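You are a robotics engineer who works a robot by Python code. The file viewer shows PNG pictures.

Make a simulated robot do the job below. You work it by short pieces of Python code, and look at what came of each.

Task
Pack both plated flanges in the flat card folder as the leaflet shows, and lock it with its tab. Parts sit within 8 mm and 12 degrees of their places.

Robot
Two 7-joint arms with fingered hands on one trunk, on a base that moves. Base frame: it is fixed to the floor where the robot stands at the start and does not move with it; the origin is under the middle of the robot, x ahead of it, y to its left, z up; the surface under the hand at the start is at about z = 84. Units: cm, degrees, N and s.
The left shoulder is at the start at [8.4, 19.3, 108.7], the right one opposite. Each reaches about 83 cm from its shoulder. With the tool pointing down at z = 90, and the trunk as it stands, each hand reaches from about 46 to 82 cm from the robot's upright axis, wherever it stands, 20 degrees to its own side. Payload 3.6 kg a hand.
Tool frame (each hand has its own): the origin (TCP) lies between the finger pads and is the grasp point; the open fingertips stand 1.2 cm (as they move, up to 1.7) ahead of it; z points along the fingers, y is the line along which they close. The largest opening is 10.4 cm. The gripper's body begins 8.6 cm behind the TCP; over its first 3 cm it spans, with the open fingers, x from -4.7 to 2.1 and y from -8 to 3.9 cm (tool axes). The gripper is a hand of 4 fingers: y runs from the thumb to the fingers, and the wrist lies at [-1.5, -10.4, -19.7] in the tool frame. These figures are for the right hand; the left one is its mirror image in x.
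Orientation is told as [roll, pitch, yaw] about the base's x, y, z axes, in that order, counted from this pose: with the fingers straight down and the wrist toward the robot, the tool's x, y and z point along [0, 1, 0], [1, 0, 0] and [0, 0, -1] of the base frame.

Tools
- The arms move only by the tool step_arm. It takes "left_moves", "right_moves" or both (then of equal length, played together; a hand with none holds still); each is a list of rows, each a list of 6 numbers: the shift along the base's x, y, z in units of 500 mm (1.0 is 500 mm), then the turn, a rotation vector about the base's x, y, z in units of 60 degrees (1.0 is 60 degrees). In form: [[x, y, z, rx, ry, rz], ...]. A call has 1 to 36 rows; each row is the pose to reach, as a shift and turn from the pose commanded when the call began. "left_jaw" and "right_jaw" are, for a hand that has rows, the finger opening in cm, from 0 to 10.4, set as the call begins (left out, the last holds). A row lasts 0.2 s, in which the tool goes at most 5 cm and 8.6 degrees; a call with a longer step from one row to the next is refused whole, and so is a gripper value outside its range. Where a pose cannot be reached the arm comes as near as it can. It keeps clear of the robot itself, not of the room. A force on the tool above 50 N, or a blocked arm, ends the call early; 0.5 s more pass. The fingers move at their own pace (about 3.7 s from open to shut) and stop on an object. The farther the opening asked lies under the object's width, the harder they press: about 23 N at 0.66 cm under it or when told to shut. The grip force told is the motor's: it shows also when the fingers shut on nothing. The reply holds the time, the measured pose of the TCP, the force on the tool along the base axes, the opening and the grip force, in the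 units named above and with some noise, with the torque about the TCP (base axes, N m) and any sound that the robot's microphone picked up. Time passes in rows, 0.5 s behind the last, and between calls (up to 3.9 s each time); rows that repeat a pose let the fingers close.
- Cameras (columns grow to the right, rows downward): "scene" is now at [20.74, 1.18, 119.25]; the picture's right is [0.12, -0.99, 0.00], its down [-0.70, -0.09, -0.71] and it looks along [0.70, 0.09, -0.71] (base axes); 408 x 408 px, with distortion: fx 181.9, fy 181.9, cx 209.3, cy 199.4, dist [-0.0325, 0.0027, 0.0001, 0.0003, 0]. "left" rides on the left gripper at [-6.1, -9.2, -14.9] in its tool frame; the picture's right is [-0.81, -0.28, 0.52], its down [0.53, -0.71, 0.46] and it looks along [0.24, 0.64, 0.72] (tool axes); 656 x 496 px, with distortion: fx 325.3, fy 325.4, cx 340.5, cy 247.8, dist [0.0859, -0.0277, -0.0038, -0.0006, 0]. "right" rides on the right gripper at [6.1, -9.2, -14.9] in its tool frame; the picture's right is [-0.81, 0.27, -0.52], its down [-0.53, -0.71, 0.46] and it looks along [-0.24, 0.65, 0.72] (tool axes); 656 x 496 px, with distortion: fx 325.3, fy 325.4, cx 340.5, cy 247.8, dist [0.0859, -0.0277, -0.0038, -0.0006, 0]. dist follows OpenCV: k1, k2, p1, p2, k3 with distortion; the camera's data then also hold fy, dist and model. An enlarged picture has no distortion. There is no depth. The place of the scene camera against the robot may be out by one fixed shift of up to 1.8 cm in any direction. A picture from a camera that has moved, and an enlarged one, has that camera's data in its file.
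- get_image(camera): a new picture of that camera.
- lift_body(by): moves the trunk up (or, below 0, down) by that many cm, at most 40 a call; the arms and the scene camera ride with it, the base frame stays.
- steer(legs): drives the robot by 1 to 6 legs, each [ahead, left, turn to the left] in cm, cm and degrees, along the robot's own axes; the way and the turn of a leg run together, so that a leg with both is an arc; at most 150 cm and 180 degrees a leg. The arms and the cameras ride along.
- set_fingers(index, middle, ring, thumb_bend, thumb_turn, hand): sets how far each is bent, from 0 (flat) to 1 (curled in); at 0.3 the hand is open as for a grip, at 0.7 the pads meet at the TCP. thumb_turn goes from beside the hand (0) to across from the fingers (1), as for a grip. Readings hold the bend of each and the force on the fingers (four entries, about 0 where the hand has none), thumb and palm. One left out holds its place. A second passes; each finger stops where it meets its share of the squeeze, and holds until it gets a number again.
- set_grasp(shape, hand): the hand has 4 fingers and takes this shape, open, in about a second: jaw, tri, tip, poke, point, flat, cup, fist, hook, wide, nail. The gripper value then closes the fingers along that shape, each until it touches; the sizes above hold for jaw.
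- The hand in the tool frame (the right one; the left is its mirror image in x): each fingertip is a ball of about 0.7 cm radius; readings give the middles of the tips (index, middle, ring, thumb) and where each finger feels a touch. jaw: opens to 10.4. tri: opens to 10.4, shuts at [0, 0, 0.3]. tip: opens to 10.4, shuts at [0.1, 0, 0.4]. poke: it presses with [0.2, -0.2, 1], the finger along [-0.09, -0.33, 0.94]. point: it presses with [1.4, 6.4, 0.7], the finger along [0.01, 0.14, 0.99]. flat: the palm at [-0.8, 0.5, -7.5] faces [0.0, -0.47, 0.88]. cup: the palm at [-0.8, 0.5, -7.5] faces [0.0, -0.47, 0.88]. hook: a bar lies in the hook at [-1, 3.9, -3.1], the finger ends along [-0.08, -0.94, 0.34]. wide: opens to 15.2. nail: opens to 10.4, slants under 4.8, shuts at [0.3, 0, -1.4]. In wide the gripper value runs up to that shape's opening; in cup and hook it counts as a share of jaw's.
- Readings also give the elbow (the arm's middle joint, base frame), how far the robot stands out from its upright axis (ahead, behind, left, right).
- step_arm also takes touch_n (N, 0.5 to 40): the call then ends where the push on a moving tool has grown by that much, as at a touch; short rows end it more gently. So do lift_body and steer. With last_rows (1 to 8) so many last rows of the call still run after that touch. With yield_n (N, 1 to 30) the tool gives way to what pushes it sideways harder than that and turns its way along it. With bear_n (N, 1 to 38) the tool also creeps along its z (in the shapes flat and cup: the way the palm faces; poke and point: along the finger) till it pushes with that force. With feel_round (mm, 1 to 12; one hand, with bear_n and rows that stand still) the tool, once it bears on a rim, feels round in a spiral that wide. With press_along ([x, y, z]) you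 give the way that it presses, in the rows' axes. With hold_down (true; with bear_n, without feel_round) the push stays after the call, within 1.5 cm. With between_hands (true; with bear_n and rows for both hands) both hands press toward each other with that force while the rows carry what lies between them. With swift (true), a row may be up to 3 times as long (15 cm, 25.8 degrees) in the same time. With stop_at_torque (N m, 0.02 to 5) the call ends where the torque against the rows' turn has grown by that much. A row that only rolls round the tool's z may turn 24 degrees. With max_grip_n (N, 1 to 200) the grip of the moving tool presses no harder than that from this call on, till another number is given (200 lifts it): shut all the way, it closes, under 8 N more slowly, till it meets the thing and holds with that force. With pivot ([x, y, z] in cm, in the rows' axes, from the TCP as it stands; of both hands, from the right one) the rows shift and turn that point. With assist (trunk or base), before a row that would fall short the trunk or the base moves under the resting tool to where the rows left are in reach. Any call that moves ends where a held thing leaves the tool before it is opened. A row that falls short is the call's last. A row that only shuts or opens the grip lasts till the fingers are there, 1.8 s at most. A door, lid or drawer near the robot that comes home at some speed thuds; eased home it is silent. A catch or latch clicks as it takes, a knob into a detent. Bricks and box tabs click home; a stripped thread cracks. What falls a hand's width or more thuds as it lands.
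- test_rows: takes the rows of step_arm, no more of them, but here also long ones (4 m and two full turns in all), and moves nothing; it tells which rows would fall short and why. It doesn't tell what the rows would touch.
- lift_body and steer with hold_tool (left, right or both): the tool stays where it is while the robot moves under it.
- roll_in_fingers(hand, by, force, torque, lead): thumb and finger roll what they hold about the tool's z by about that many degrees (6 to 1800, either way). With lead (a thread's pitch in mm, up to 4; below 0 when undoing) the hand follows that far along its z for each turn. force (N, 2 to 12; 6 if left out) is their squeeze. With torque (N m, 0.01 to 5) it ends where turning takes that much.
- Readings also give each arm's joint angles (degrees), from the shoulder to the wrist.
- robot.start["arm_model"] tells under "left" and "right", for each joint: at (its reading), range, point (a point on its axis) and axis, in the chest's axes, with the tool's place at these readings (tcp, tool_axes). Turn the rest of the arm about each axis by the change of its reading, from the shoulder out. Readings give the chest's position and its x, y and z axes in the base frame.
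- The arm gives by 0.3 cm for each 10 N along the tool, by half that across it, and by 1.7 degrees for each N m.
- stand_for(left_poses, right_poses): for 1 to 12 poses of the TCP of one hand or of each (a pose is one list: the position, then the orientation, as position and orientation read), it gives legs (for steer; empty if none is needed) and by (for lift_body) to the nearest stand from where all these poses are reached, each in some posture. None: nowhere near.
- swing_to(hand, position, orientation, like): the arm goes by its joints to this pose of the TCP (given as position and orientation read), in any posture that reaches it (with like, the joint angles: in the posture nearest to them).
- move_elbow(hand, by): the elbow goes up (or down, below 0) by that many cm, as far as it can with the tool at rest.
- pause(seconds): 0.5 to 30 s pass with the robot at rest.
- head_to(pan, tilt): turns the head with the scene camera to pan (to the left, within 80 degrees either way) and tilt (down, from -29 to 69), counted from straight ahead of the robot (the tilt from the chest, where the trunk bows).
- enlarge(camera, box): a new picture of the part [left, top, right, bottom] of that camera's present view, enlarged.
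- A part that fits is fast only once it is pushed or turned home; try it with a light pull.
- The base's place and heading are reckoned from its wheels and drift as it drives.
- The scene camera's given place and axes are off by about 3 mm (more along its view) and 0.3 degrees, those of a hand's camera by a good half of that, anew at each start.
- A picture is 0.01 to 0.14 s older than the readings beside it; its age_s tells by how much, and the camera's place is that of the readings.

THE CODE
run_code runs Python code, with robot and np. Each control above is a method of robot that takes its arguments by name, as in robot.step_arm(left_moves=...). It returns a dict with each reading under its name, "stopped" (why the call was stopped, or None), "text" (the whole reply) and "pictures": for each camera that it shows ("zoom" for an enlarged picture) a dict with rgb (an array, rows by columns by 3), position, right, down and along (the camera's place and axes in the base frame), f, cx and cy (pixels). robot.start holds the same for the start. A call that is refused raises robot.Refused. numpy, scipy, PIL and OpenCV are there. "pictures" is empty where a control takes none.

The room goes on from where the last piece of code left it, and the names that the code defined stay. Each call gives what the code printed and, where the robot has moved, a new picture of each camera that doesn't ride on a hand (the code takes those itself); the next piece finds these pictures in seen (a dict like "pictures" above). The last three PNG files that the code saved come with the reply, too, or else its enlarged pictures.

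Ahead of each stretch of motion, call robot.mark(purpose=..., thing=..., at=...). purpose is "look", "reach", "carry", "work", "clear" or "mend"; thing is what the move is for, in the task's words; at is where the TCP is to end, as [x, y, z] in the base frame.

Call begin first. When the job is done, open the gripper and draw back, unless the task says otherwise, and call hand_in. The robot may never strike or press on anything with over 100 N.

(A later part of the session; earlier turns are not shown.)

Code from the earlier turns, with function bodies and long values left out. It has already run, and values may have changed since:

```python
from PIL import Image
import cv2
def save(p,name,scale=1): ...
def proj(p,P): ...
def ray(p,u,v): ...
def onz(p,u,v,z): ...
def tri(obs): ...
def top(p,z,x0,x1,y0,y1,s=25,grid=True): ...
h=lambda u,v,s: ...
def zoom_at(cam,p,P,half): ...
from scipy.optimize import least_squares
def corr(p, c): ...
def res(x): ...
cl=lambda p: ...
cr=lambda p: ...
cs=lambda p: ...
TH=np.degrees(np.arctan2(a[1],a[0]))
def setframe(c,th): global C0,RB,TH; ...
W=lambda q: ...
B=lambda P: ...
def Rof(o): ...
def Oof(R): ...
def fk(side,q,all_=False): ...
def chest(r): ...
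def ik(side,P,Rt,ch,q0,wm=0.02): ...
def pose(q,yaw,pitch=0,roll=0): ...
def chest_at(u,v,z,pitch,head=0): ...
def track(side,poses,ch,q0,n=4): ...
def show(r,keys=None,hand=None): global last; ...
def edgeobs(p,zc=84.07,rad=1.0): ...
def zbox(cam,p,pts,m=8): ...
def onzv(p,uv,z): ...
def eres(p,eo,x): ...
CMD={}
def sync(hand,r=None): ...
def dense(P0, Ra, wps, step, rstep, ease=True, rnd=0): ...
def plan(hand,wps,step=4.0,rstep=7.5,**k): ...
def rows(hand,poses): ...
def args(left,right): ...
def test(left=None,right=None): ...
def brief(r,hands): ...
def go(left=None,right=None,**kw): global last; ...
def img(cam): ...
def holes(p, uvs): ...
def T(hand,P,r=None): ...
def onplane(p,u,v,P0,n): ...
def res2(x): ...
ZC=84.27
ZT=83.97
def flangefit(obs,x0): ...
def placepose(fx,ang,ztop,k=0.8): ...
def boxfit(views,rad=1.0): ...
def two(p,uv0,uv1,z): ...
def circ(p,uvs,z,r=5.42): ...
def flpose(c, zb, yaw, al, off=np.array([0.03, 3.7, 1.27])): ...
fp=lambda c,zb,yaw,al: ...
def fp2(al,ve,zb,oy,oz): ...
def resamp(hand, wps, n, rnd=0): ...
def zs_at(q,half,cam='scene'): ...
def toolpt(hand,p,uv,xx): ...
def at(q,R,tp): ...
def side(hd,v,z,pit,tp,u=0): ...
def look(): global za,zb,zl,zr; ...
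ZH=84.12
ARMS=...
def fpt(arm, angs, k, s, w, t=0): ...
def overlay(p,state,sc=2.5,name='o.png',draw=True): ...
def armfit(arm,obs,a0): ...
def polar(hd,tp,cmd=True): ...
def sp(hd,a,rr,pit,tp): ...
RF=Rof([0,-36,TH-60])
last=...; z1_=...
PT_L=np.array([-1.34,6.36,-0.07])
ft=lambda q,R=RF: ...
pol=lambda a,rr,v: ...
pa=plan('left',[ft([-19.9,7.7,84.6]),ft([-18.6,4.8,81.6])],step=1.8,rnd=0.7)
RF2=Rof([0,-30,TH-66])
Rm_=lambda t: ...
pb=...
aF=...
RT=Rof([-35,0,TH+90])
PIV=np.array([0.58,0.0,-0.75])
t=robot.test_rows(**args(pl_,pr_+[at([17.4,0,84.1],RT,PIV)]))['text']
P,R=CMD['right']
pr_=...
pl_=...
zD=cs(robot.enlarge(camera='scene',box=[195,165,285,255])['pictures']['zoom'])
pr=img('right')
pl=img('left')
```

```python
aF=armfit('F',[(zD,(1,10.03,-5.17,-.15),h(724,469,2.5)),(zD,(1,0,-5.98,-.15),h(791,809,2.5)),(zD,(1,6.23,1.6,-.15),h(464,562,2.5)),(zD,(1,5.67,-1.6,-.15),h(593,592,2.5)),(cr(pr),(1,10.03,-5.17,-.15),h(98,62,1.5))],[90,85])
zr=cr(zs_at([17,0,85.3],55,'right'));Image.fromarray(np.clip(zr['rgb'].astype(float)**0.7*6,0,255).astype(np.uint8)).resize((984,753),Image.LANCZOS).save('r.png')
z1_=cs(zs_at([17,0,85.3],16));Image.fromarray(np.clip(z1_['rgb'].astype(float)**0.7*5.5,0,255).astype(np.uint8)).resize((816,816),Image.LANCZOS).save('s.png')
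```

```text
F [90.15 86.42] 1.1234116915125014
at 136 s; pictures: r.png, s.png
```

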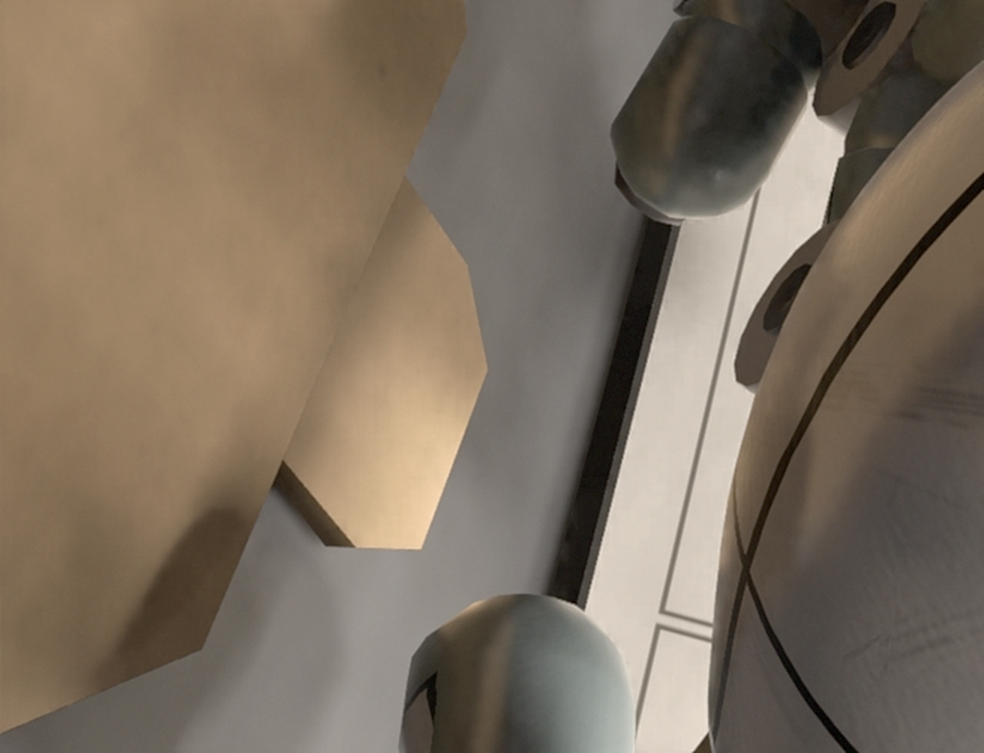

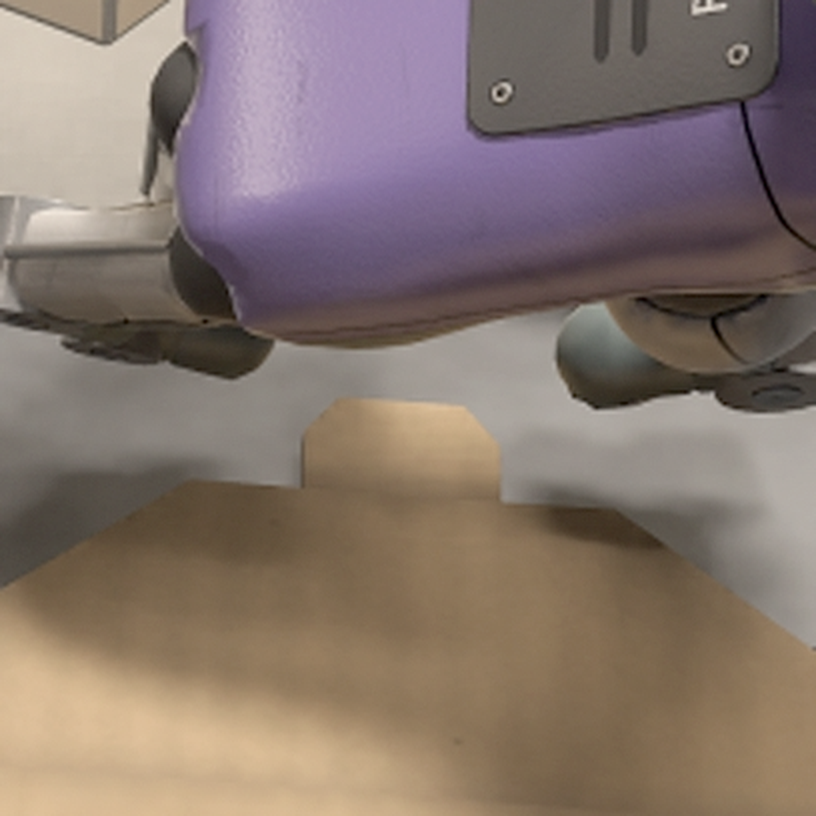

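```python
for a,b in [((404,178),(304,489)),((468,265),(305,436)),((487,370),(338,399)),((421,549),(465,406)),((355,546),(500,446)),((283,459),(502,503)),((202,650),(616,509))]:
    X,e=tri([(zr,*h(*a,1.5)),(z1_,*h(*b,2))]);print(B(onz(zr,*h(*a,1.5),ZC)),B(onz(z1_,*h(*b,2),ZC)),B(X),e)
Pm=np.array(last['right_position']);Rm=Rof(last['right_orientation'])
for t in ([0.04,2.6,-1.39],[0.14,-2.71,-1.44]): print(B(Pm+Rm@t),proj(zr,Pm+Rm@t)*1.5,proj(z1_,Pm+Rm@t)*2)
for uv in [(617,166),(615,183),(660,221),(684,220)]: print(T('right',onplane(zr,*h(*uv,1.5),Pm+Rm[:,1]*2.05,Rm[:,1])),T('right',onplane(zr,*h(*uv,1.5),Pm+Rm[:,2]*-0.7,Rm[:,2])))
print(B(tri([(zr,*h(520,708,1.5)),(z1_,*h(607,354,2))])[0]))
```

```text
[16.27  1.5  84.27] [16.3   1.35 84.27] [16.13  1.36 84.41] [0.01, 0.01]
[17.53  1.59 84.27] [17.46  1.34 84.27] [17.24  1.36 84.47] [0.01, 0.01]
[18.34  1.07 84.27] [18.33  0.87 84.27] [18.11  0.89 84.45] [0.01, 0.01]
[18.35 -0.75 84.27] [18.37 -0.97 84.27] [18.07 -0.93 84.5 ] [0.02, 0.02]
[17.5  -1.26 84.27] [17.54 -1.45 84.27] [17.27 -1.42 84.47] [0.02, 0.02]
[16.27 -1.3  84.27] [16.3  -1.45 84.27] [16.09 -1.42 84.44] [0.01, 0.01]
[16.28 -2.9  84.27] [16.35 -3.06 84.27] [16.09 -3.01 84.47] [0.02, 0.02]
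[17.4   2.57 86.29] [700.98 160.72] [232.  324.2]
[17.28 -2.74 86.3 ] [513.69 722.31] [611.96 354.78]
[ 0.76  2.05 -1.39] [ 0.48  2.62 -0.7 ]
[ 0.64  2.05 -1.19] [ 0.45  2.44 -0.7 ]
[ 0.1   2.05 -1.08] [-0.06  2.36 -0.7 ]
[-0.02  2.05 -1.27] [-0.28  2.51 -0.7 ]
[17.24 -2.66 86.35]
at 136 s; pictures: none, as the robot has not moved
```

```python
P,R=CMD['right'];P1=P+RB@[-0.25,0.03,-1.25]
robot.mark(purpose='reach',thing='tab of the folder',at=(P1-[0,0,0.2]).tolist())
r=go(None,plan('right',[(P1,R)],step=0.6),right_jaw=3.4)
r=go(None,[(P1,R)]*3,bear_n=3,press_along=[0,0,-1])
CMD['right']=(np.r_[P1[:2],r['right_position'][2]-0.08],R)
r=go(None,[CMD['right']]*2,bear_n=3,press_along=[0,0,-1],right_jaw=0.0,max_grip_n=16)
CMD['right']=(np.r_[P1[:2],r['right_position'][2]-0.08],R)
def tabview(q=[16.5,0,85],hr=50,hs=16):
    global zr,z1_
    zr=cr(zs_at(q,hr,'right'));Image.fromarray(np.clip(zr['rgb'].astype(float)**0.7*6,0,255).astype(np.uint8)).resize((984,753),Image.LANCZOS).save('r.png')
    z1_=cs(zs_at(q,hs));Image.fromarray(np.clip(z1_['rgb'].astype(float)**0.7*5.5,0,255).astype(np.uint8)).resize((816,816),Image.LANCZOS).save('s.png')
def tips(hd): 
    Pm=np.array(last[hd+'_position']);Rm=Rof(last[hd+'_orientation']);return B(Pm+np.array(last[hd+'_fingertips'])@Rm.T)
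tabview();print(tips('right'))
```

```text
> right joints allow a turn about the tool's z of: [20.0, -30.0]
t 137.4 right B [18.15  0.06 83.82] o [-34.6, 0.3, 99.0] F(uvz) [ 0.76 -0.32  0.6 ] T [0.02, 0.01, -0.04] w 3.32 g 0.2 ff [0.0, 0.0, 0.1, 0.0, 0.0, 0.0]
    tips [[0.19, 2.33, -1.29], [-0.81, -0.43, -4.74], [-2.55, -0.75, -5.47], [0.21, -2.55, -1.5]] bend [0.69, 0.93, 0.95, 0.5, 1.0] q [91.1, 16.6, -70.1, 49.8, 91.3, -40.0, -86.8]
     right joints allow a turn about the tool's z of [20.0, -30.0]
  > right joints allow a turn about the tool's z of: [20.0, -30.0]
t 138.5 right B [18.04 -0.04 83.68] o [-34.8, -0.1, 99.0] F(uvz) [-0.11 -0.69  3.3 ] T [0.02, 0.0, -0.03] w 3.4 g 0.0 ff [2.4, 0.0, 0.1, 0.0, 0.5, 0.1]
    tips [[0.23, 2.36, -1.36], [-0.81, -0.43, -4.74], [-2.55, -0.75, -5.47], [0.21, -2.55, -1.5]] bend [0.69, 0.93, 0.95, 0.5, 1.0] q [90.8, 16.7, -69.9, 50.0, 91.2, -39.7, -86.9]
     right_mean force [0.49, -0.16, 1.71]
     right_touch [[0.53, 2.08, -0.67], None, None, [0.71, -1.89, -0.89]]
     right joints allow a turn about the tool's z of [20.0, -30.0]
  > right joints allow a turn about the tool's z of: [20.0, -30.0]
t 140.6 right B [18.08  0.02 83.89] o [-34.8, -0.1, 99.1] F(uvz) [-0.68  0.21  5.5 ] T [-0.03, 0.01, 0.02] w 2.13 g 13.2 ff [13.4, 0.0, 0.0, 0.0, 12.7, 0.0]
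    tips [[0.4, 1.74, -1.35], [-0.87, -0.36, -5.47], [-2.48, -0.48, -6.22], [0.24, -2.03, -1.48]] bend [0.72, 0.98, 1.0, 0.5, 1.0] q [90.9, 16.7, -69.9, 50.1, 91.2, -39.9, -86.9]
     right_mean force [-2.17, -0.21, 4.26]
     right_touch [[0.35, 1.27, -0.76], None, None, [0.23, -1.43, -0.81]]
     right joints allow a turn about the tool's z of [20.0, -30.0]
[[16.98  1.76 84.77]
 [15.67 -0.35 88.88]
 [16.56 -0.47 90.41]
 [17.04 -2.01 84.96]]
at 141 s; pictures: scene, r.png, s.png
```

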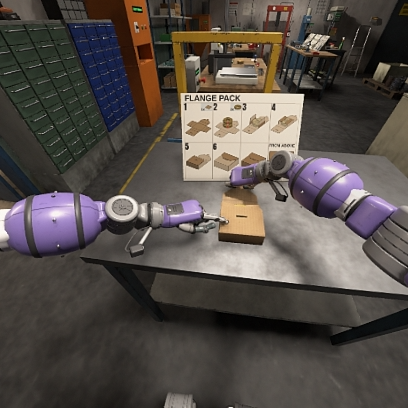

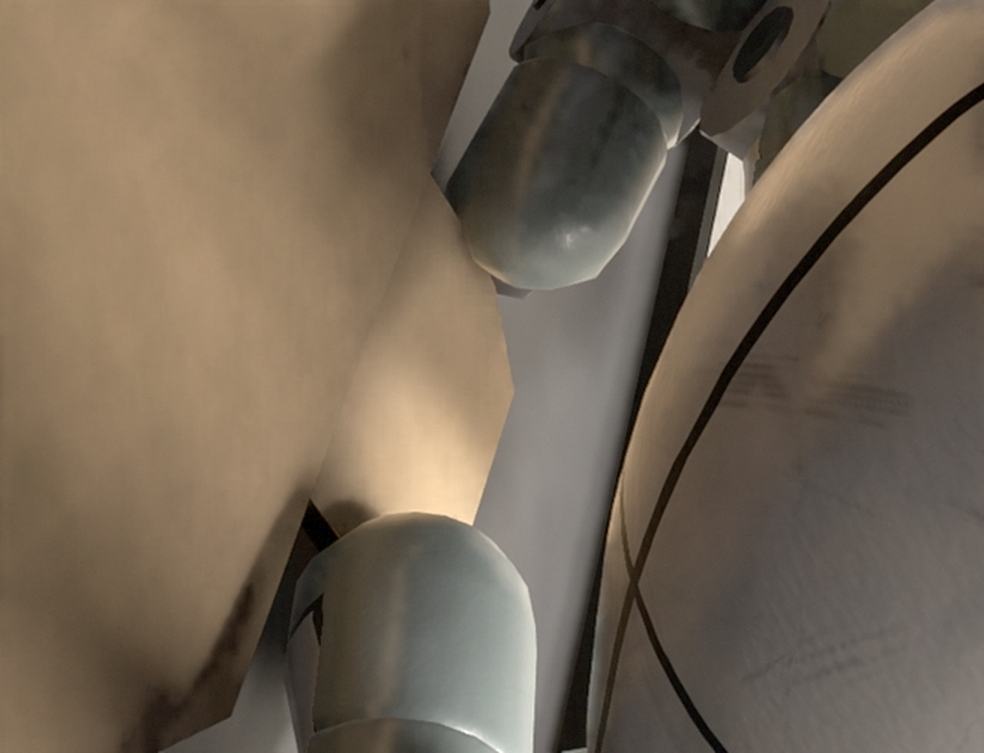

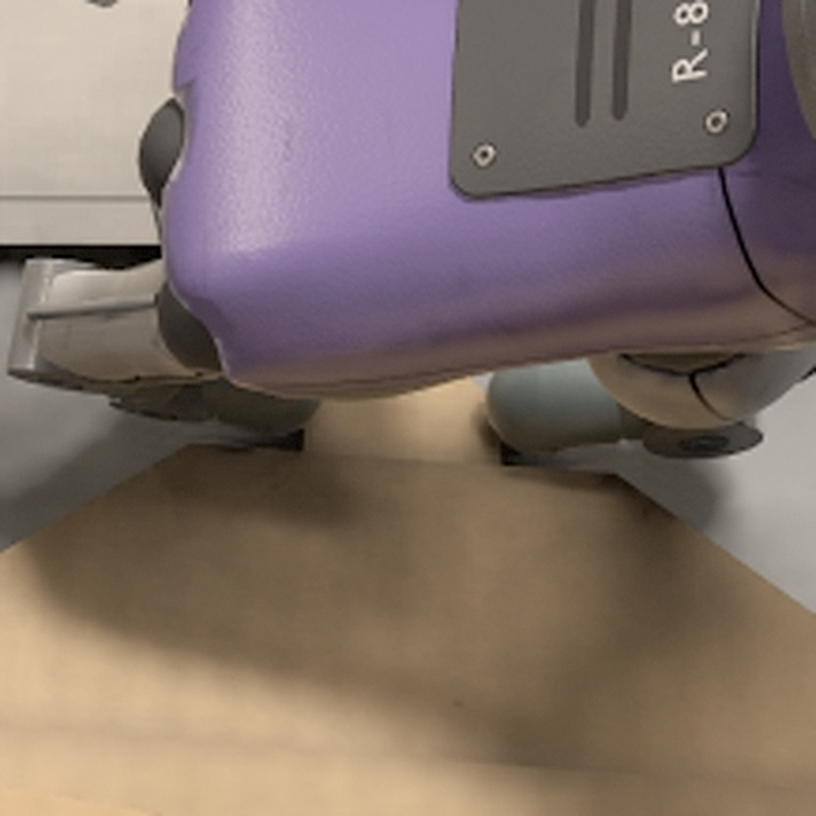

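```python
robot.mark(purpose='work',thing='tab of the folder',at=W([16.3,0,84.5]).tolist())
PIV=np.array([0.35,0,-0.78]);P,R=CMD['right'];q0=B(P+R@PIV);print(q0)
def tabarc(a,rad,roll): return at([q0[0]-1.0+rad*np.cos(np.radians(a)),q0[1],q0[2]-0.08+rad*np.sin(np.radians(a))],Rof([roll,0,TH+90]),PIV)
pr_=[tabarc(*w) for w in [(8,1.0,-37.5),(13,0.98,-42),(19,0.95,-46.5),(26,0.9,-50),(36,0.85,-51),(48,0.8,-51),(58,0.8,-51)]]
t=robot.test_rows(**args(None,pr_))['text'];print(t)
if t.startswith('every row'):
    r=go(None,pr_);brief(r,['left'])
    tabview();print(tips('right'));pr=img('right');save(pr,'r2.png',1.5)
```

```text
[17.32  0.03 84.25]
every row is in reach
right fingertips at the last pose, as now bent (base frame): [[85.6, -6.5, 85.1], [83.6, -8.9, 88.6], [84.0, -8.9, 90.3], [86.2, -10.1, 85.2]]
  > right joints allow a turn about the tool's z of: [80.0, -170.0]
t 142.2 right B [17.97 -0.06 84.49] o [-51.0, -0.1, 98.9] F(uvz) [ 7.97  1.06 -0.4 ] T [0.04, 0.02, 0.04] w 1.91 g 16.3 ff [13.6, 0.0, 0.0, 0.0, 12.8, 0.0]
    tips [[0.3, 1.67, -1.31], [-0.8, -0.37, -5.97], [-2.5, -0.36, -6.51], [0.15, -2.07, -1.45]] bend [0.72, 1.0, 1.0, 0.5, 1.0] q [85.2, 24.1, -72.0, 66.3, 74.7, -22.7, -78.4]
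     right_touch [[0.25, 1.27, -0.75], None, None, [0.25, -1.48, -0.67]]
     right joints allow a turn about the tool's z of [80.0, -170.0]
  > right joints allow a turn about the tool's z of: [80.0, -170.0]
t 142.2 left B [-3.56  9.77 85.78] o [-0.4, -30.1, -56.4] F(uvz) [-2.19  0.25  5.6 ] T [-0.25, -0.17, -0.13] w 0.0 g 0.1 ff [5.1, 0.0, 0.0, 0.0, 0.0, 0.1]
    tips [[-1.38, 6.18, 0.05], [1.03, -0.72, -5.75], [2.46, -1.01, -6.34], [-1.84, 3.09, -2.69]] bend [0.29, 1.0, 1.0, 0.98, 0.87] q [85.6, 57.3, -89.5, 105.7, 138.2, -11.7, -76.4]
     left_touch [[-1.35, 6.03, 0.36], None, None, None]
[[16.77  1.61 85.08]
 [13.84 -0.43 88.87]
 [14.49 -0.42 90.53]
 [16.75 -2.13 85.28]]
at 142 s; pictures: scene, r.png, s.png, r2.png
```

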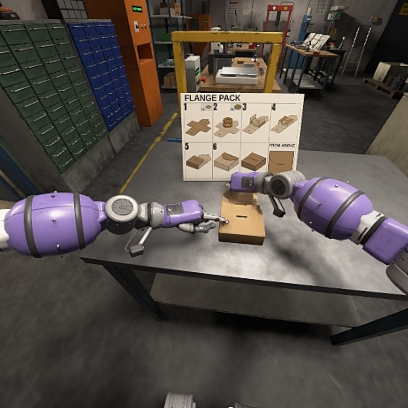

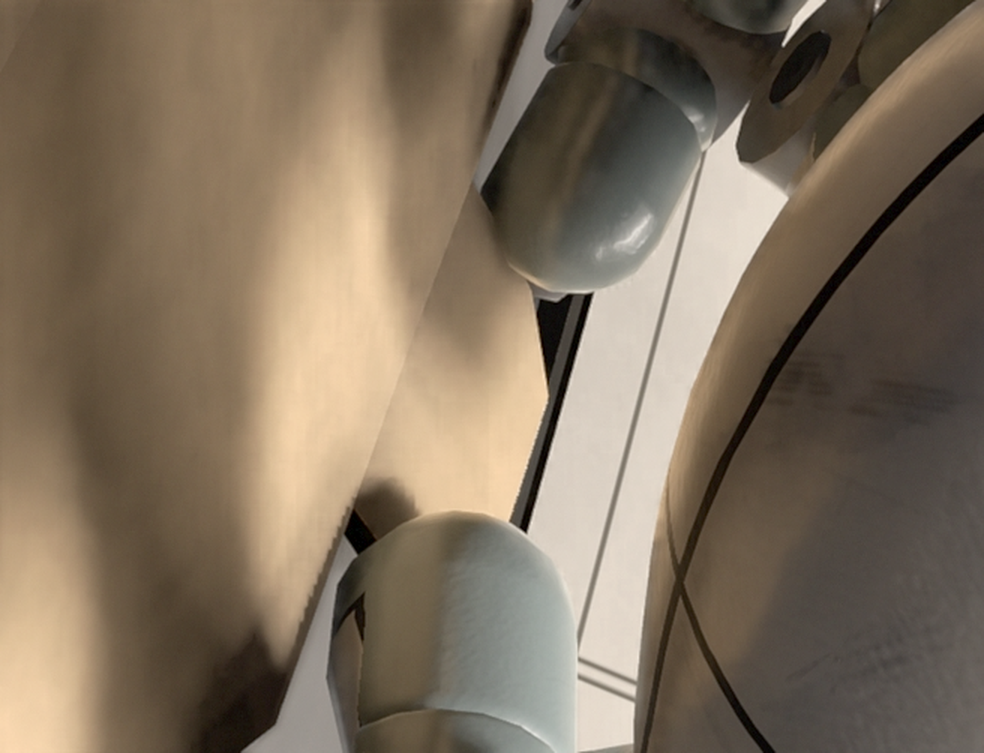

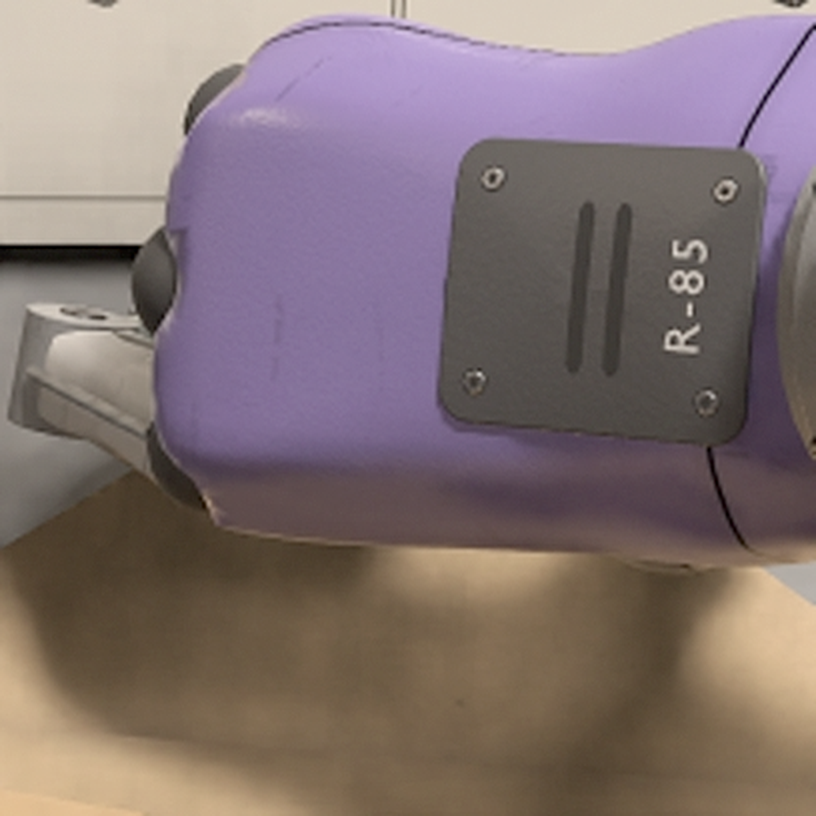

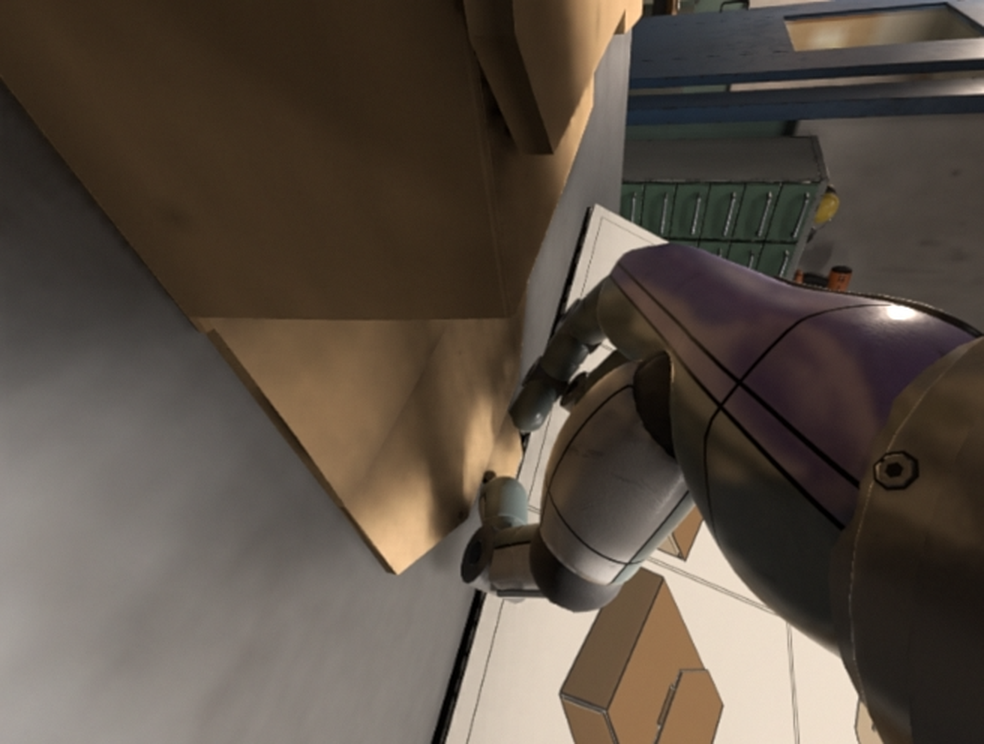

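```python
import inspect
ps=img('scene'); pr=img('right'); pl=img('left')
save(pr,'r.png',1.5); save(ps,'s.png',2); save(pl,'l.png',1.5)
print(tips('right'))
```

```text
[[16.77  1.61 85.08]
 [13.84 -0.43 88.87]
 [14.49 -0.42 90.53]
 [16.75 -2.13 85.28]]
at 142 s; pictures: r.png, s.png, l.png
```

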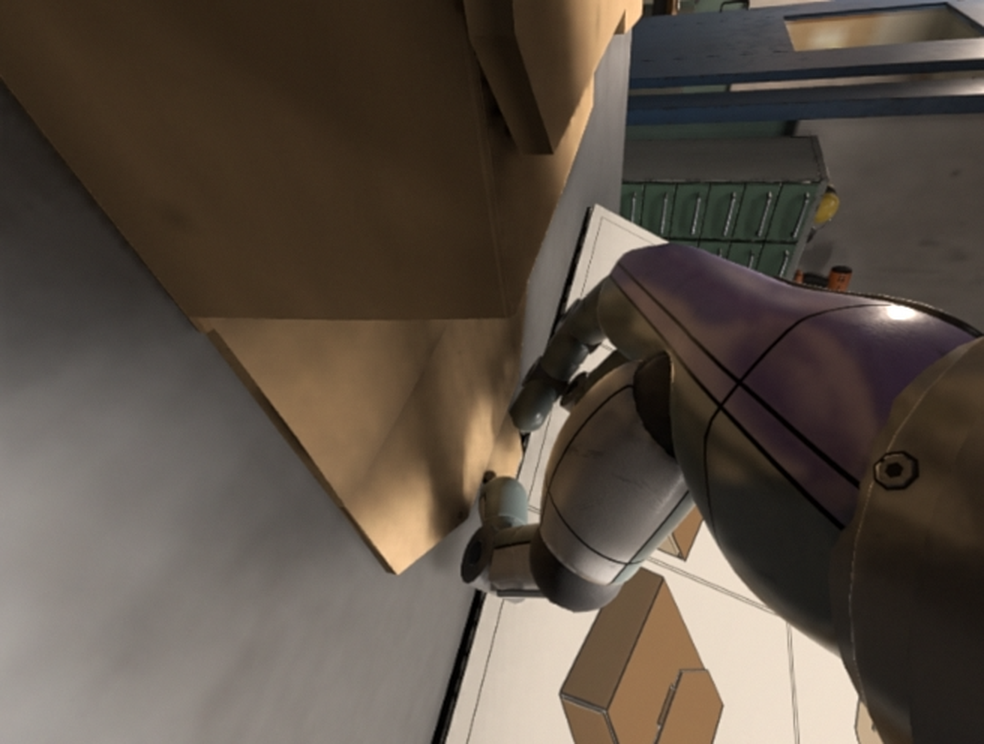

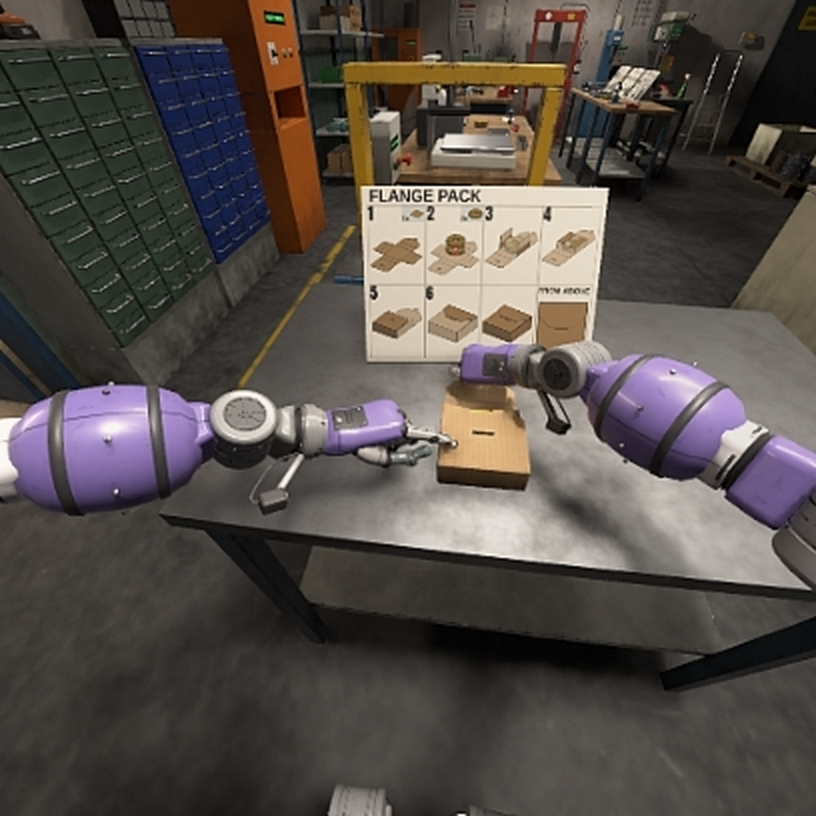

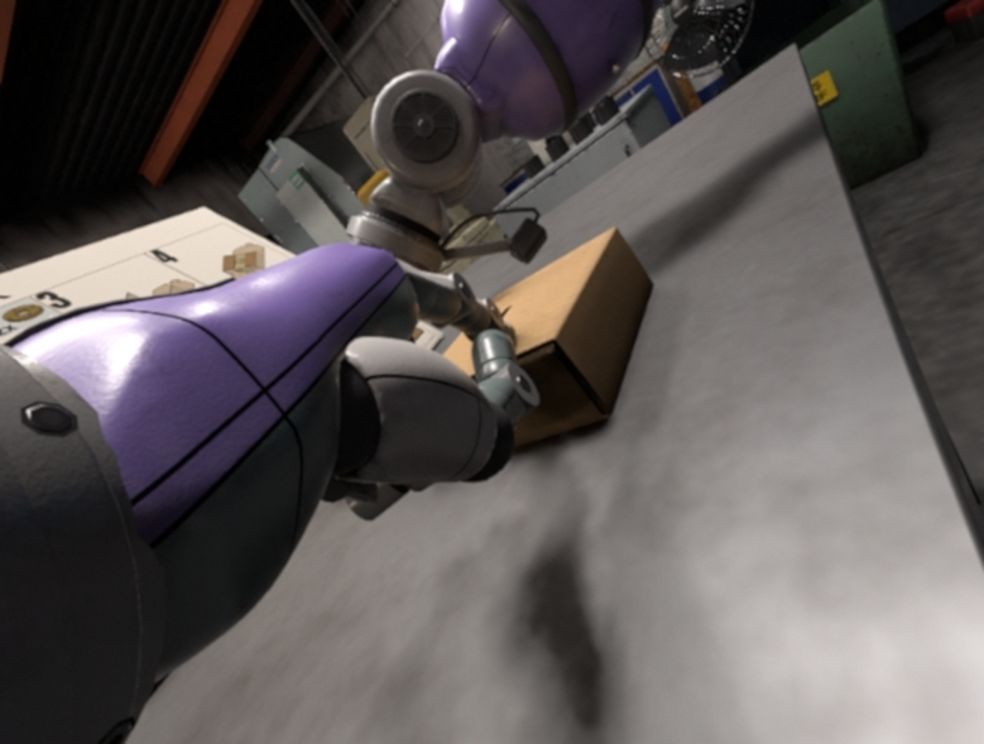

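```python
tabview([16.8,0,84.8],50,18)
print(ARMS['K'])
print(last['text'])
```

```text
(array([1., 0.]), [4.32, 5.98, 1.98], [[(0, 5.98), (4.32, 5.98)], [(0, 5.98), (2.98, 5.98), (5.98, 3.0)], [(0, 1.4), (1.48, 1.4), (1.98, 0.9)]])
time: 142.2
left_position: [64.63, -1.62, 85.78]
left_orientation: [-0.4, -30.1, -56.4]
left_contact_force: [-2.2, -0.1, 5.6]
left_wrist_torque: [-0.25, -0.17, -0.13]
left_width: 0.0
left_grip_force: 0.1
left_shape: point
left_bend: [0.29, 1.0, 1.0, 0.98, 0.87]
left_finger forces: [5.1, 0.0, 0.0, 0.0, 0.0, 0.1]
left_fingertips: [[-1.38, 6.18, 0.05], [1.03, -0.72, -5.75], [2.46, -1.01, -6.34], [-1.84, 3.09, -2.69]]
left_touch: [[-1.35, 6.03, 0.36], -, -, -]
left_joint angles: [85.6, 57.3, -89.5, 105.7, 138.2, -11.7, -76.4]
left_elbow: [34.54, 31.59, 108.17]
right_position: [87.44, -7.94, 84.49]
right_orientation: [-51.0, -0.1, 98.9]
right_contact_force: [7.7, 2.3, -0.4]
right_wrist_torque: [0.04, 0.02, 0.04]
right_width: 1.91
right_grip_force: 16.3
right_shape: nail
right_bend: [0.72, 1.0, 1.0, 0.5, 1.0]
right_finger forces: [13.6, 0.0, 0.0, 0.0, 12.8, 0.0]
right_fingertips: [[0.3, 1.67, -1.31], [-0.8, -0.37, -5.97], [-2.5, -0.36, -6.51], [0.15, -2.07, -1.45]]
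right_touch: [[0.25, 1.27, -0.75], -, -, [0.25, -1.48, -0.67]]
right_joint angles: [85.2, 24.1, -72.0, 66.3, 74.7, -22.7, -78.4]
right_elbow: [53.67, -39.56, 103.26]
right joints allow a turn about the tool's z of: [80.0, -170.0]
trunk travel left (down, up): [-41.6, 12.1]
robot x, y, heading: [17.61, -14.56, 7.9]
stands out: [70.5, 26.0, 50.6, 37.0]
chest position: [22.49, -14.23, 119.1]
chest axes: [[0.8828, 0.1245, -0.453], [-0.1397, 0.9902, 0.0], [0.4485, 0.0633, 0.8915]]
head pan, tilt: [7.2, 45.2]
at 142 s; pictures: r.png, s.png
```

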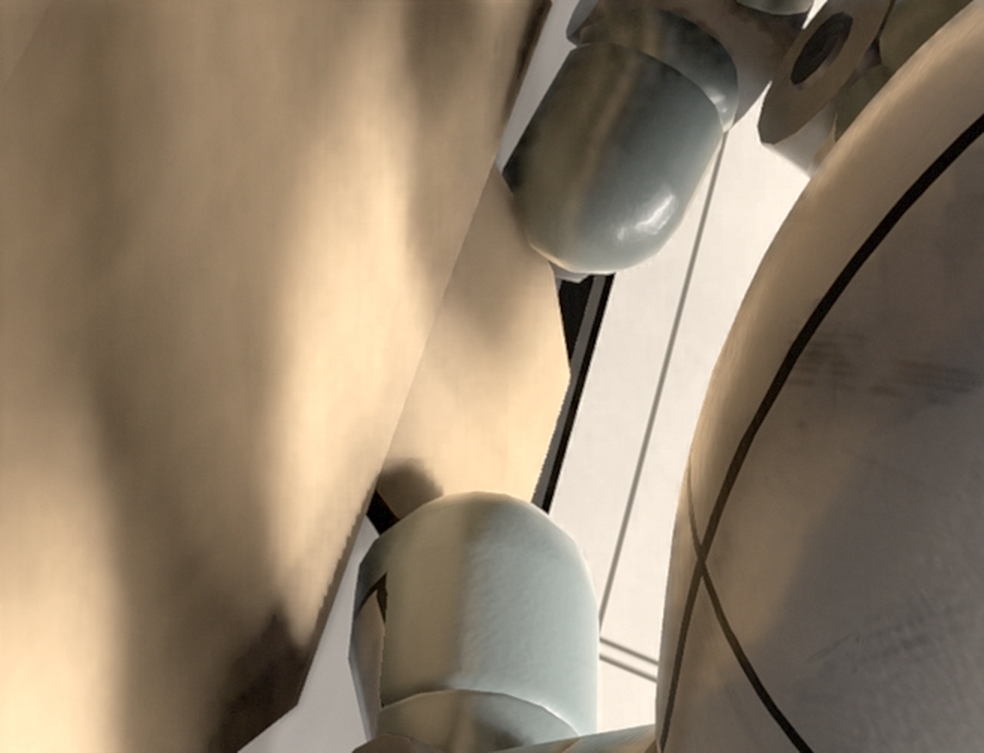

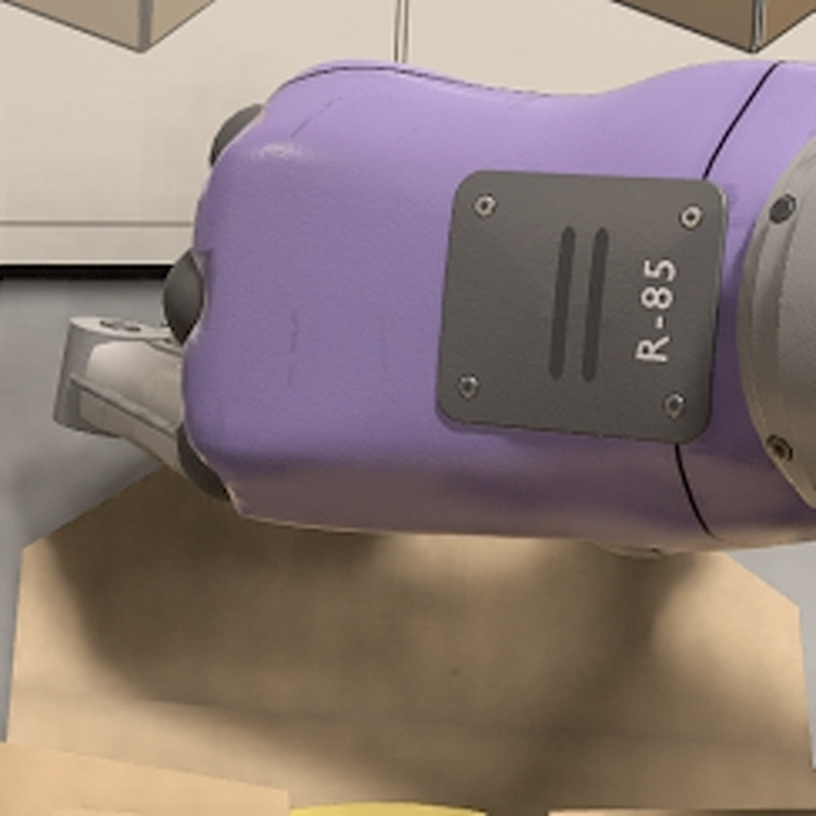

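```python
prc=cr(pr)
print(zr['rgb'].shape)
obs=[(zr,(2,0,1.4,0.15),np.array(h(499,166,1.5))),(zr,(2,0,-1.4,0.15),np.array(h(376,490,1.5))),(zr,(2,1.98,0.9,0.15),np.array(h(570,375,1.5))),(zr,(1,5.98,-3.0,0.15),np.array(h(298,705,1.5))),
(prc,(1,2.98,-5.98,0.15),np.array(h(398,573,1.5))),(prc,(1,0,-5.98,0.15),np.array(h(345,507,1.5)))]
a=armfit('K',obs,[1,1,20])
for p,pt,uv in obs: print(pt,proj(p,W(fpt('K',a,*pt)))-uv)
# with a free box shift
def res(x):
    return np.concatenate([proj(p,W(fpt('K',x[:3],*pt)+np.r_[x[3],x[4],x[5]]))-uv for p,pt,uv in obs]+[x[3:]*10])
s=least_squares(res,[1,1,20,0,0,0]);print(s.x,s.fun)
print(B(prc['position']))
```

```text
(502, 656, 3)
K [-3.09  7.31 11.8 ] 7.25683478501648
(2, 0, 1.4, 0.15) [-3.58  3.77]
(2, 0, -1.4, 0.15) [0.12 2.53]
(2, 1.98, 0.9, 0.15) [0.55 7.26]
(1, 5.98, -3.0, 0.15) [0.21 6.24]
(1, 2.98, -5.98, 0.15) [-3.04  2.36]
(1, 0, -5.98, 0.15) [-3.98  3.  ]
[-1.72  4.91 12.28 -0.03  0.05  0.  ] [-2.67 -0.76  1.26 -2.83 -0.15  2.73  1.51  0.33 -1.17  0.95  0.01  1.65
 -0.26  0.54  0.01]
[ 2.18 -9.21 89.27]
at 142 s; pictures: none, as the robot has not moved
```

```python
def piv(u,z,roll=-51,v=0.03): return at([u,v,z],Rof([roll,0,TH+90]),PIV)
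Pl,Rl=CMD['left']
rp=[piv(16.60,84.97),piv(16.42,85.05),piv(16.42,85.05),piv(16.42,85.05)]
lp=[(Pl+[0,0,-0.12],Rl)]+[(Pl+[0,0,-0.22],Rl)]*3
robot.mark(purpose='work',thing='tab of the card folder',at=[float(x) for x in rp[-1][0]])
r=go(lp,rp)
print(tips('right'),r['right_touch'],tips('left')[0])
tabview([16.8,0,84.8],50,18)
```

```text
STOPPED: stopped in row 4 (right hand): the held thing left the tool; the commanded pose is now the measured one
  > left joints allow a turn about the tool's z of: [170.0, -50.0]
  > right joints allow a turn about the tool's z of: [80.0, -170.0]
  > stopped in row 4 (right hand): the held thing left the tool; the commanded pose is now the measured one
t 143.9 left B [-3.57  9.65 85.75] o [-0.5, -30.7, -56.4] F(uvz) [-0.64 -2.13  4.5 ] T [-0.12, -0.09, -0.02] w 9.63 g 0.0 ff [3.6, 0.0, 0.0, 0.0, 0.0, 0.0]
    tips [[-1.29, 6.07, -0.04], [1.03, -0.72, -5.75], [2.46, -1.01, -6.34], [-1.84, 3.09, -2.69]] bend [0.31, 1.0, 1.0, 0.98, 0.87] q [84.3, 57.2, -87.8, 105.3, 138.5, -12.3, -77.2]
     left_mean force [-1.73, -0.61, 5.97]
     left_touch [[-1.3, 5.87, 0.53], None, None, None]
     left joints allow a turn about the tool's z of [170.0, -50.0]
t 143.9 right B [17.47 -0.07 84.72] o [-50.8, 0.1, 99.2] F(uvz) [-0.53 -0.12 -0.1 ] T [0.01, -0.01, 0.0] w 0.0 g 4.4 ff [0.0, 0.0, 0.0, 0.1, 0.0, 0.1]
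    tips [[0.42, 0.37, -1.29], [-0.72, -0.45, -4.73], [-2.52, -0.69, -5.48], [0.27, -0.81, -1.33]] bend [0.76, 0.93, 0.95, 0.51, 1.0] q [84.9, 25.1, -72.0, 68.3, 72.5, -23.1, -75.8]
     right_mean force [1.32, 0.62, -0.36]
     right joints allow a turn about the tool's z of [80.0, -170.0]
Traceback (most recent call last):
  File "code87", line 7, in <module>
    print(tips('right'),r['right_touch'],tips('left')[0])
                        ~^^^^^^^^^^^^^^^
KeyError: 'right_touch'
at 144 s; pictures: scene
```

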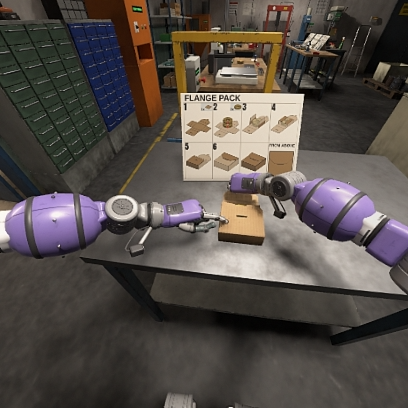

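```python
print(tips('right'),tips('left')[0])
print(last['text'])
tabview([16.8,0,84.8],60,45)
pr=img('right');save(pr,'l.png',1.5)
```

```text
[[16.21  0.29 85.21]
 [14.27 -0.52 88.27]
 [14.82 -0.76 90.14]
 [16.28 -0.88 85.35]] [-2.58  4.39 88.89]
time: 143.9
left_position: [64.64, -1.74, 85.75]
left_orientation: [-0.5, -30.7, -56.4]
left_contact_force: [-0.3, -2.2, 4.5]
left_mean force: [-1.73, -0.61, 5.97]
left_wrist_torque: [-0.12, -0.09, -0.02]
left_width: 9.63
left_grip_force: 0.0
left_shape: point
left_bend: [0.31, 1.0, 1.0, 0.98, 0.87]
left_finger forces: [3.6, 0.0, 0.0, 0.0, 0.0, 0.0]
left_fingertips: [[-1.29, 6.07, -0.04], [1.03, -0.72, -5.75], [2.46, -1.01, -6.34], [-1.84, 3.09, -2.69]]
left_touch: [[-1.3, 5.87, 0.53], -, -, -]
left_joint angles: [84.3, 57.2, -87.8, 105.3, 138.5, -12.3, -77.2]
left_elbow: [34.27, 31.91, 107.59]
right_position: [86.95, -8.03, 84.72]
right_orientation: [-50.8, 0.1, 99.2]
right_contact_force: [-0.5, -0.2, -0.1]
right_mean force: [1.32, 0.62, -0.36]
right_wrist_torque: [0.01, -0.01, 0.0]
right_width: 0.0
right_grip_force: 4.4
right_shape: nail
right_bend: [0.76, 0.93, 0.95, 0.51, 1.0]
right_finger forces: [0.0, 0.0, 0.0, 0.1, 0.0, 0.1]
right_fingertips: [[0.42, 0.37, -1.29], [-0.72, -0.45, -4.73], [-2.52, -0.69, -5.48], [0.27, -0.81, -1.33]]
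right_joint angles: [84.9, 25.1, -72.0, 68.3, 72.5, -23.1, -75.8]
right_elbow: [53.58, -40.18, 103.4]
left joints allow a turn about the tool's z of: [170.0, -50.0]
right joints allow a turn about the tool's z of: [80.0, -170.0]
trunk travel left (down, up): [-41.6, 12.1]
robot x, y, heading: [17.61, -14.57, 7.9]
stands out: [70.0, 26.0, 50.6, 37.5]
chest position: [22.39, -14.28, 119.2]
chest axes: [[0.883, 0.1246, -0.4526], [-0.1396, 0.9902, 0.0002], [0.4481, 0.063, 0.8917]]
head pan, tilt: [7.2, 45.2]
stopped in row 4 (right hand): the held thing left the tool; the commanded pose is now the measured one
at 144 s; pictures: r.png, s.png, l.png
```

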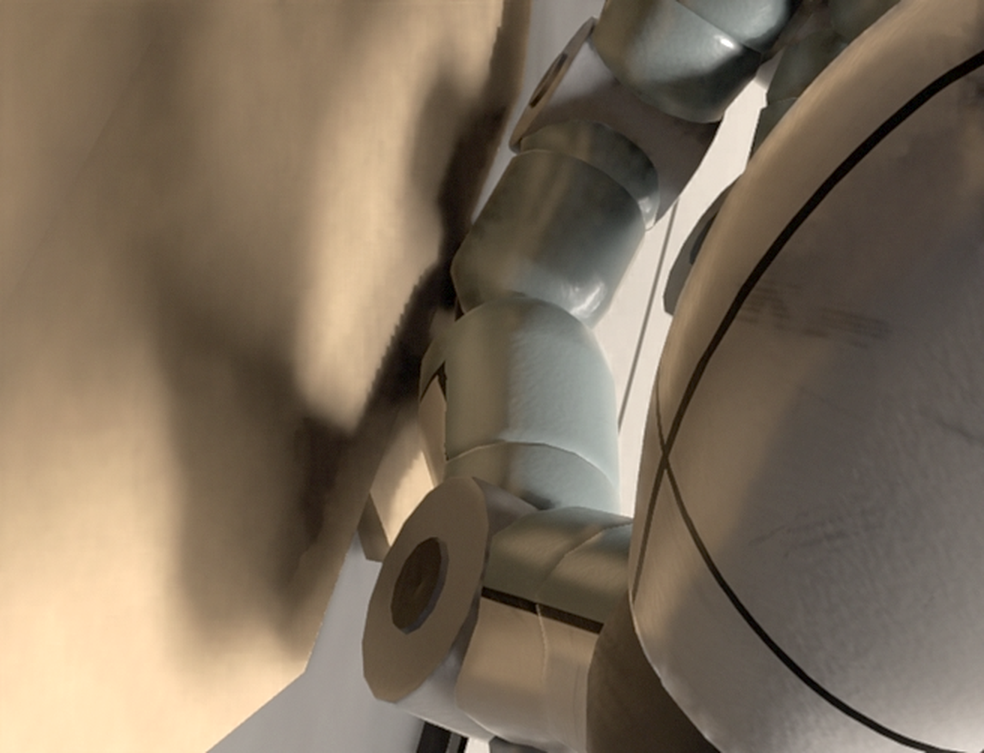

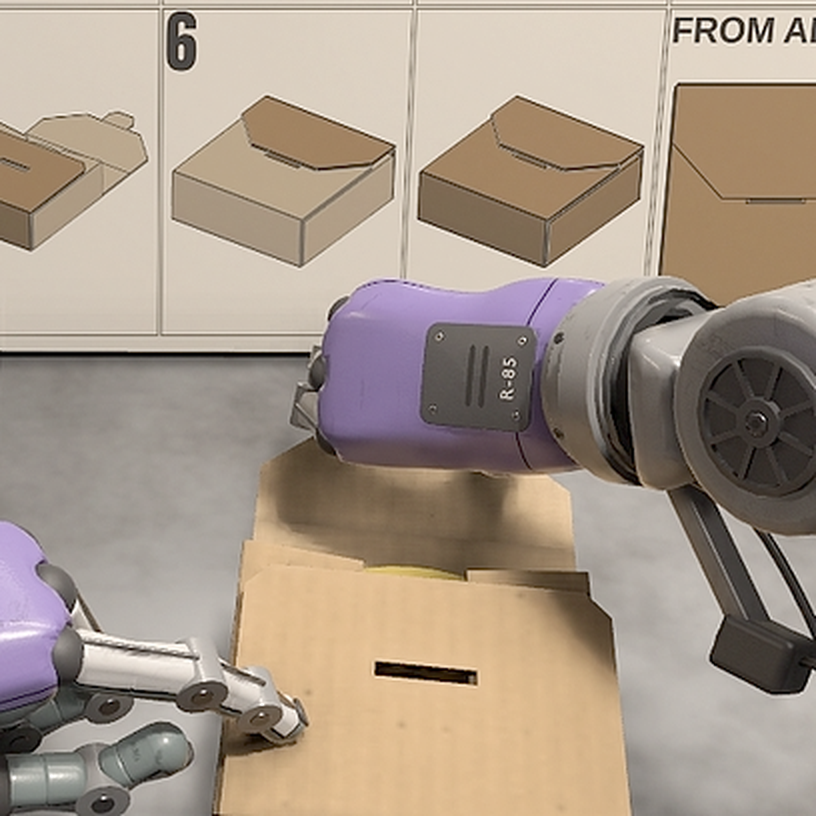

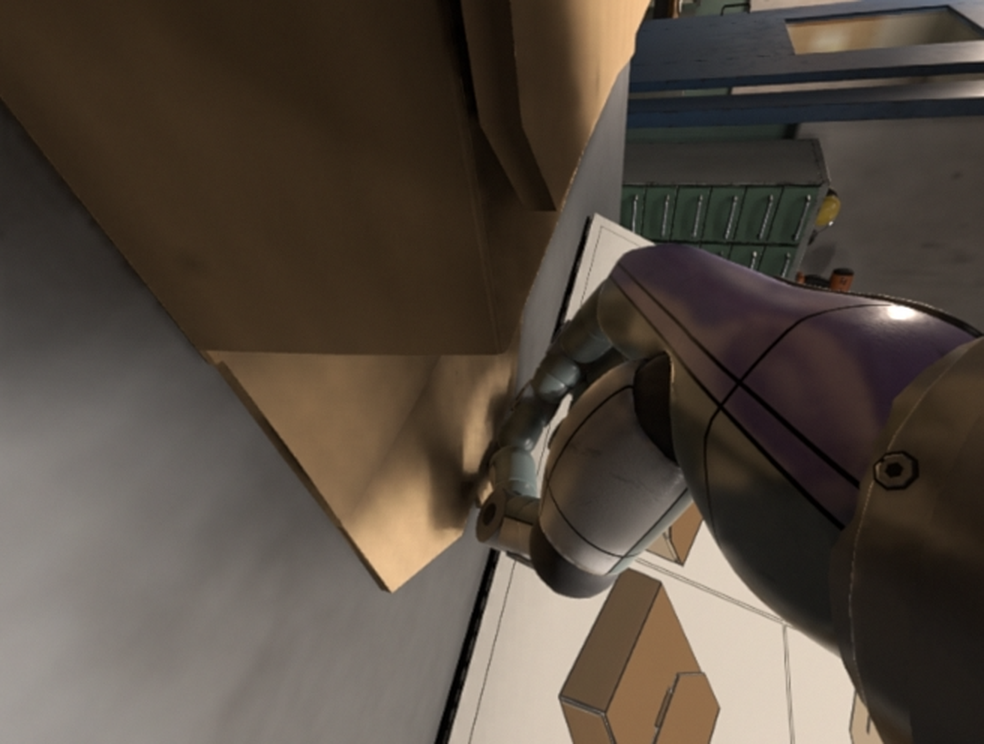

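```python
prc=cr(pr)
obs=[(zr,(2,0,-1.4,0.15),np.array(h(370,495,1.5))),(zr,(1,5.98,-3.0,0.15),np.array(h(305,671,1.5))),
(prc,(1,2.98,-5.98,0.15),np.array(h(392,591,1.5))),(prc,(1,0,-5.98,0.15),np.array(h(342,526,1.5))),(prc,(0,0,-5.98,0.15),np.array(h(222,361,1.5)))]
for p,pt,uv in obs: print(pt,proj(p,W(fpt('K',[0,0,0],*pt)))-uv, B(onz(p,*uv,ZC)),fpt('K',[0,0,0],*pt))
z2=cr(zs_at([16.7,-1.2,84.3],28,'right'))
sc=1.5
im=np.array(Image.fromarray(np.clip(z2['rgb'].astype(float)**0.7*6,0,255).astype(np.uint8)).resize((int(z2['rgb'].shape[1]*sc),int(z2['rgb'].shape[0]*sc)),Image.LANCZOS))
Image.fromarray(im).save('r.png')
for a_,c_ in ((0,(0,255,255)),(10,(255,0,0)),(20,(0,255,0))):
    uv=(proj(z2,W([fpt('K',[0,0,a_],2,s,w,0.15) for s,w in [(0,-1.4),(1.48,-1.4),(1.98,-.9),(1.98,.9),(1.48,1.4),(0,1.4)]]))+.5)*sc-.5
    cv2.polylines(im,[np.round(uv*8).astype(np.int32)],True,c_,1,cv2.LINE_AA,3)
Image.fromarray(im).save('o.png')
```

```text
(2, 0, -1.4, 0.15) [  3.5  -12.79] [16.34 -1.55 84.27] [16.3  -1.4  84.27]
(1, 5.98, -3.0, 0.15) [  2.95 -10.46] [16.33 -3.12 84.27] [16.3  -3.   84.27]
(1, 2.98, -5.98, 0.15) [ 3.34 -0.39] [13.05 -6.09 84.27] [13.3  -5.98 84.27]
(1, 0, -5.98, 0.15) [8.63 4.43] [ 9.79 -6.11 84.27] [10.32 -5.98 84.27]
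(0, 0, -5.98, 0.15) [13.81 14.98] [ 5.55 -6.01 84.27] [ 6.   -5.98 84.27]
at 144 s; pictures: r.png, o.png
```

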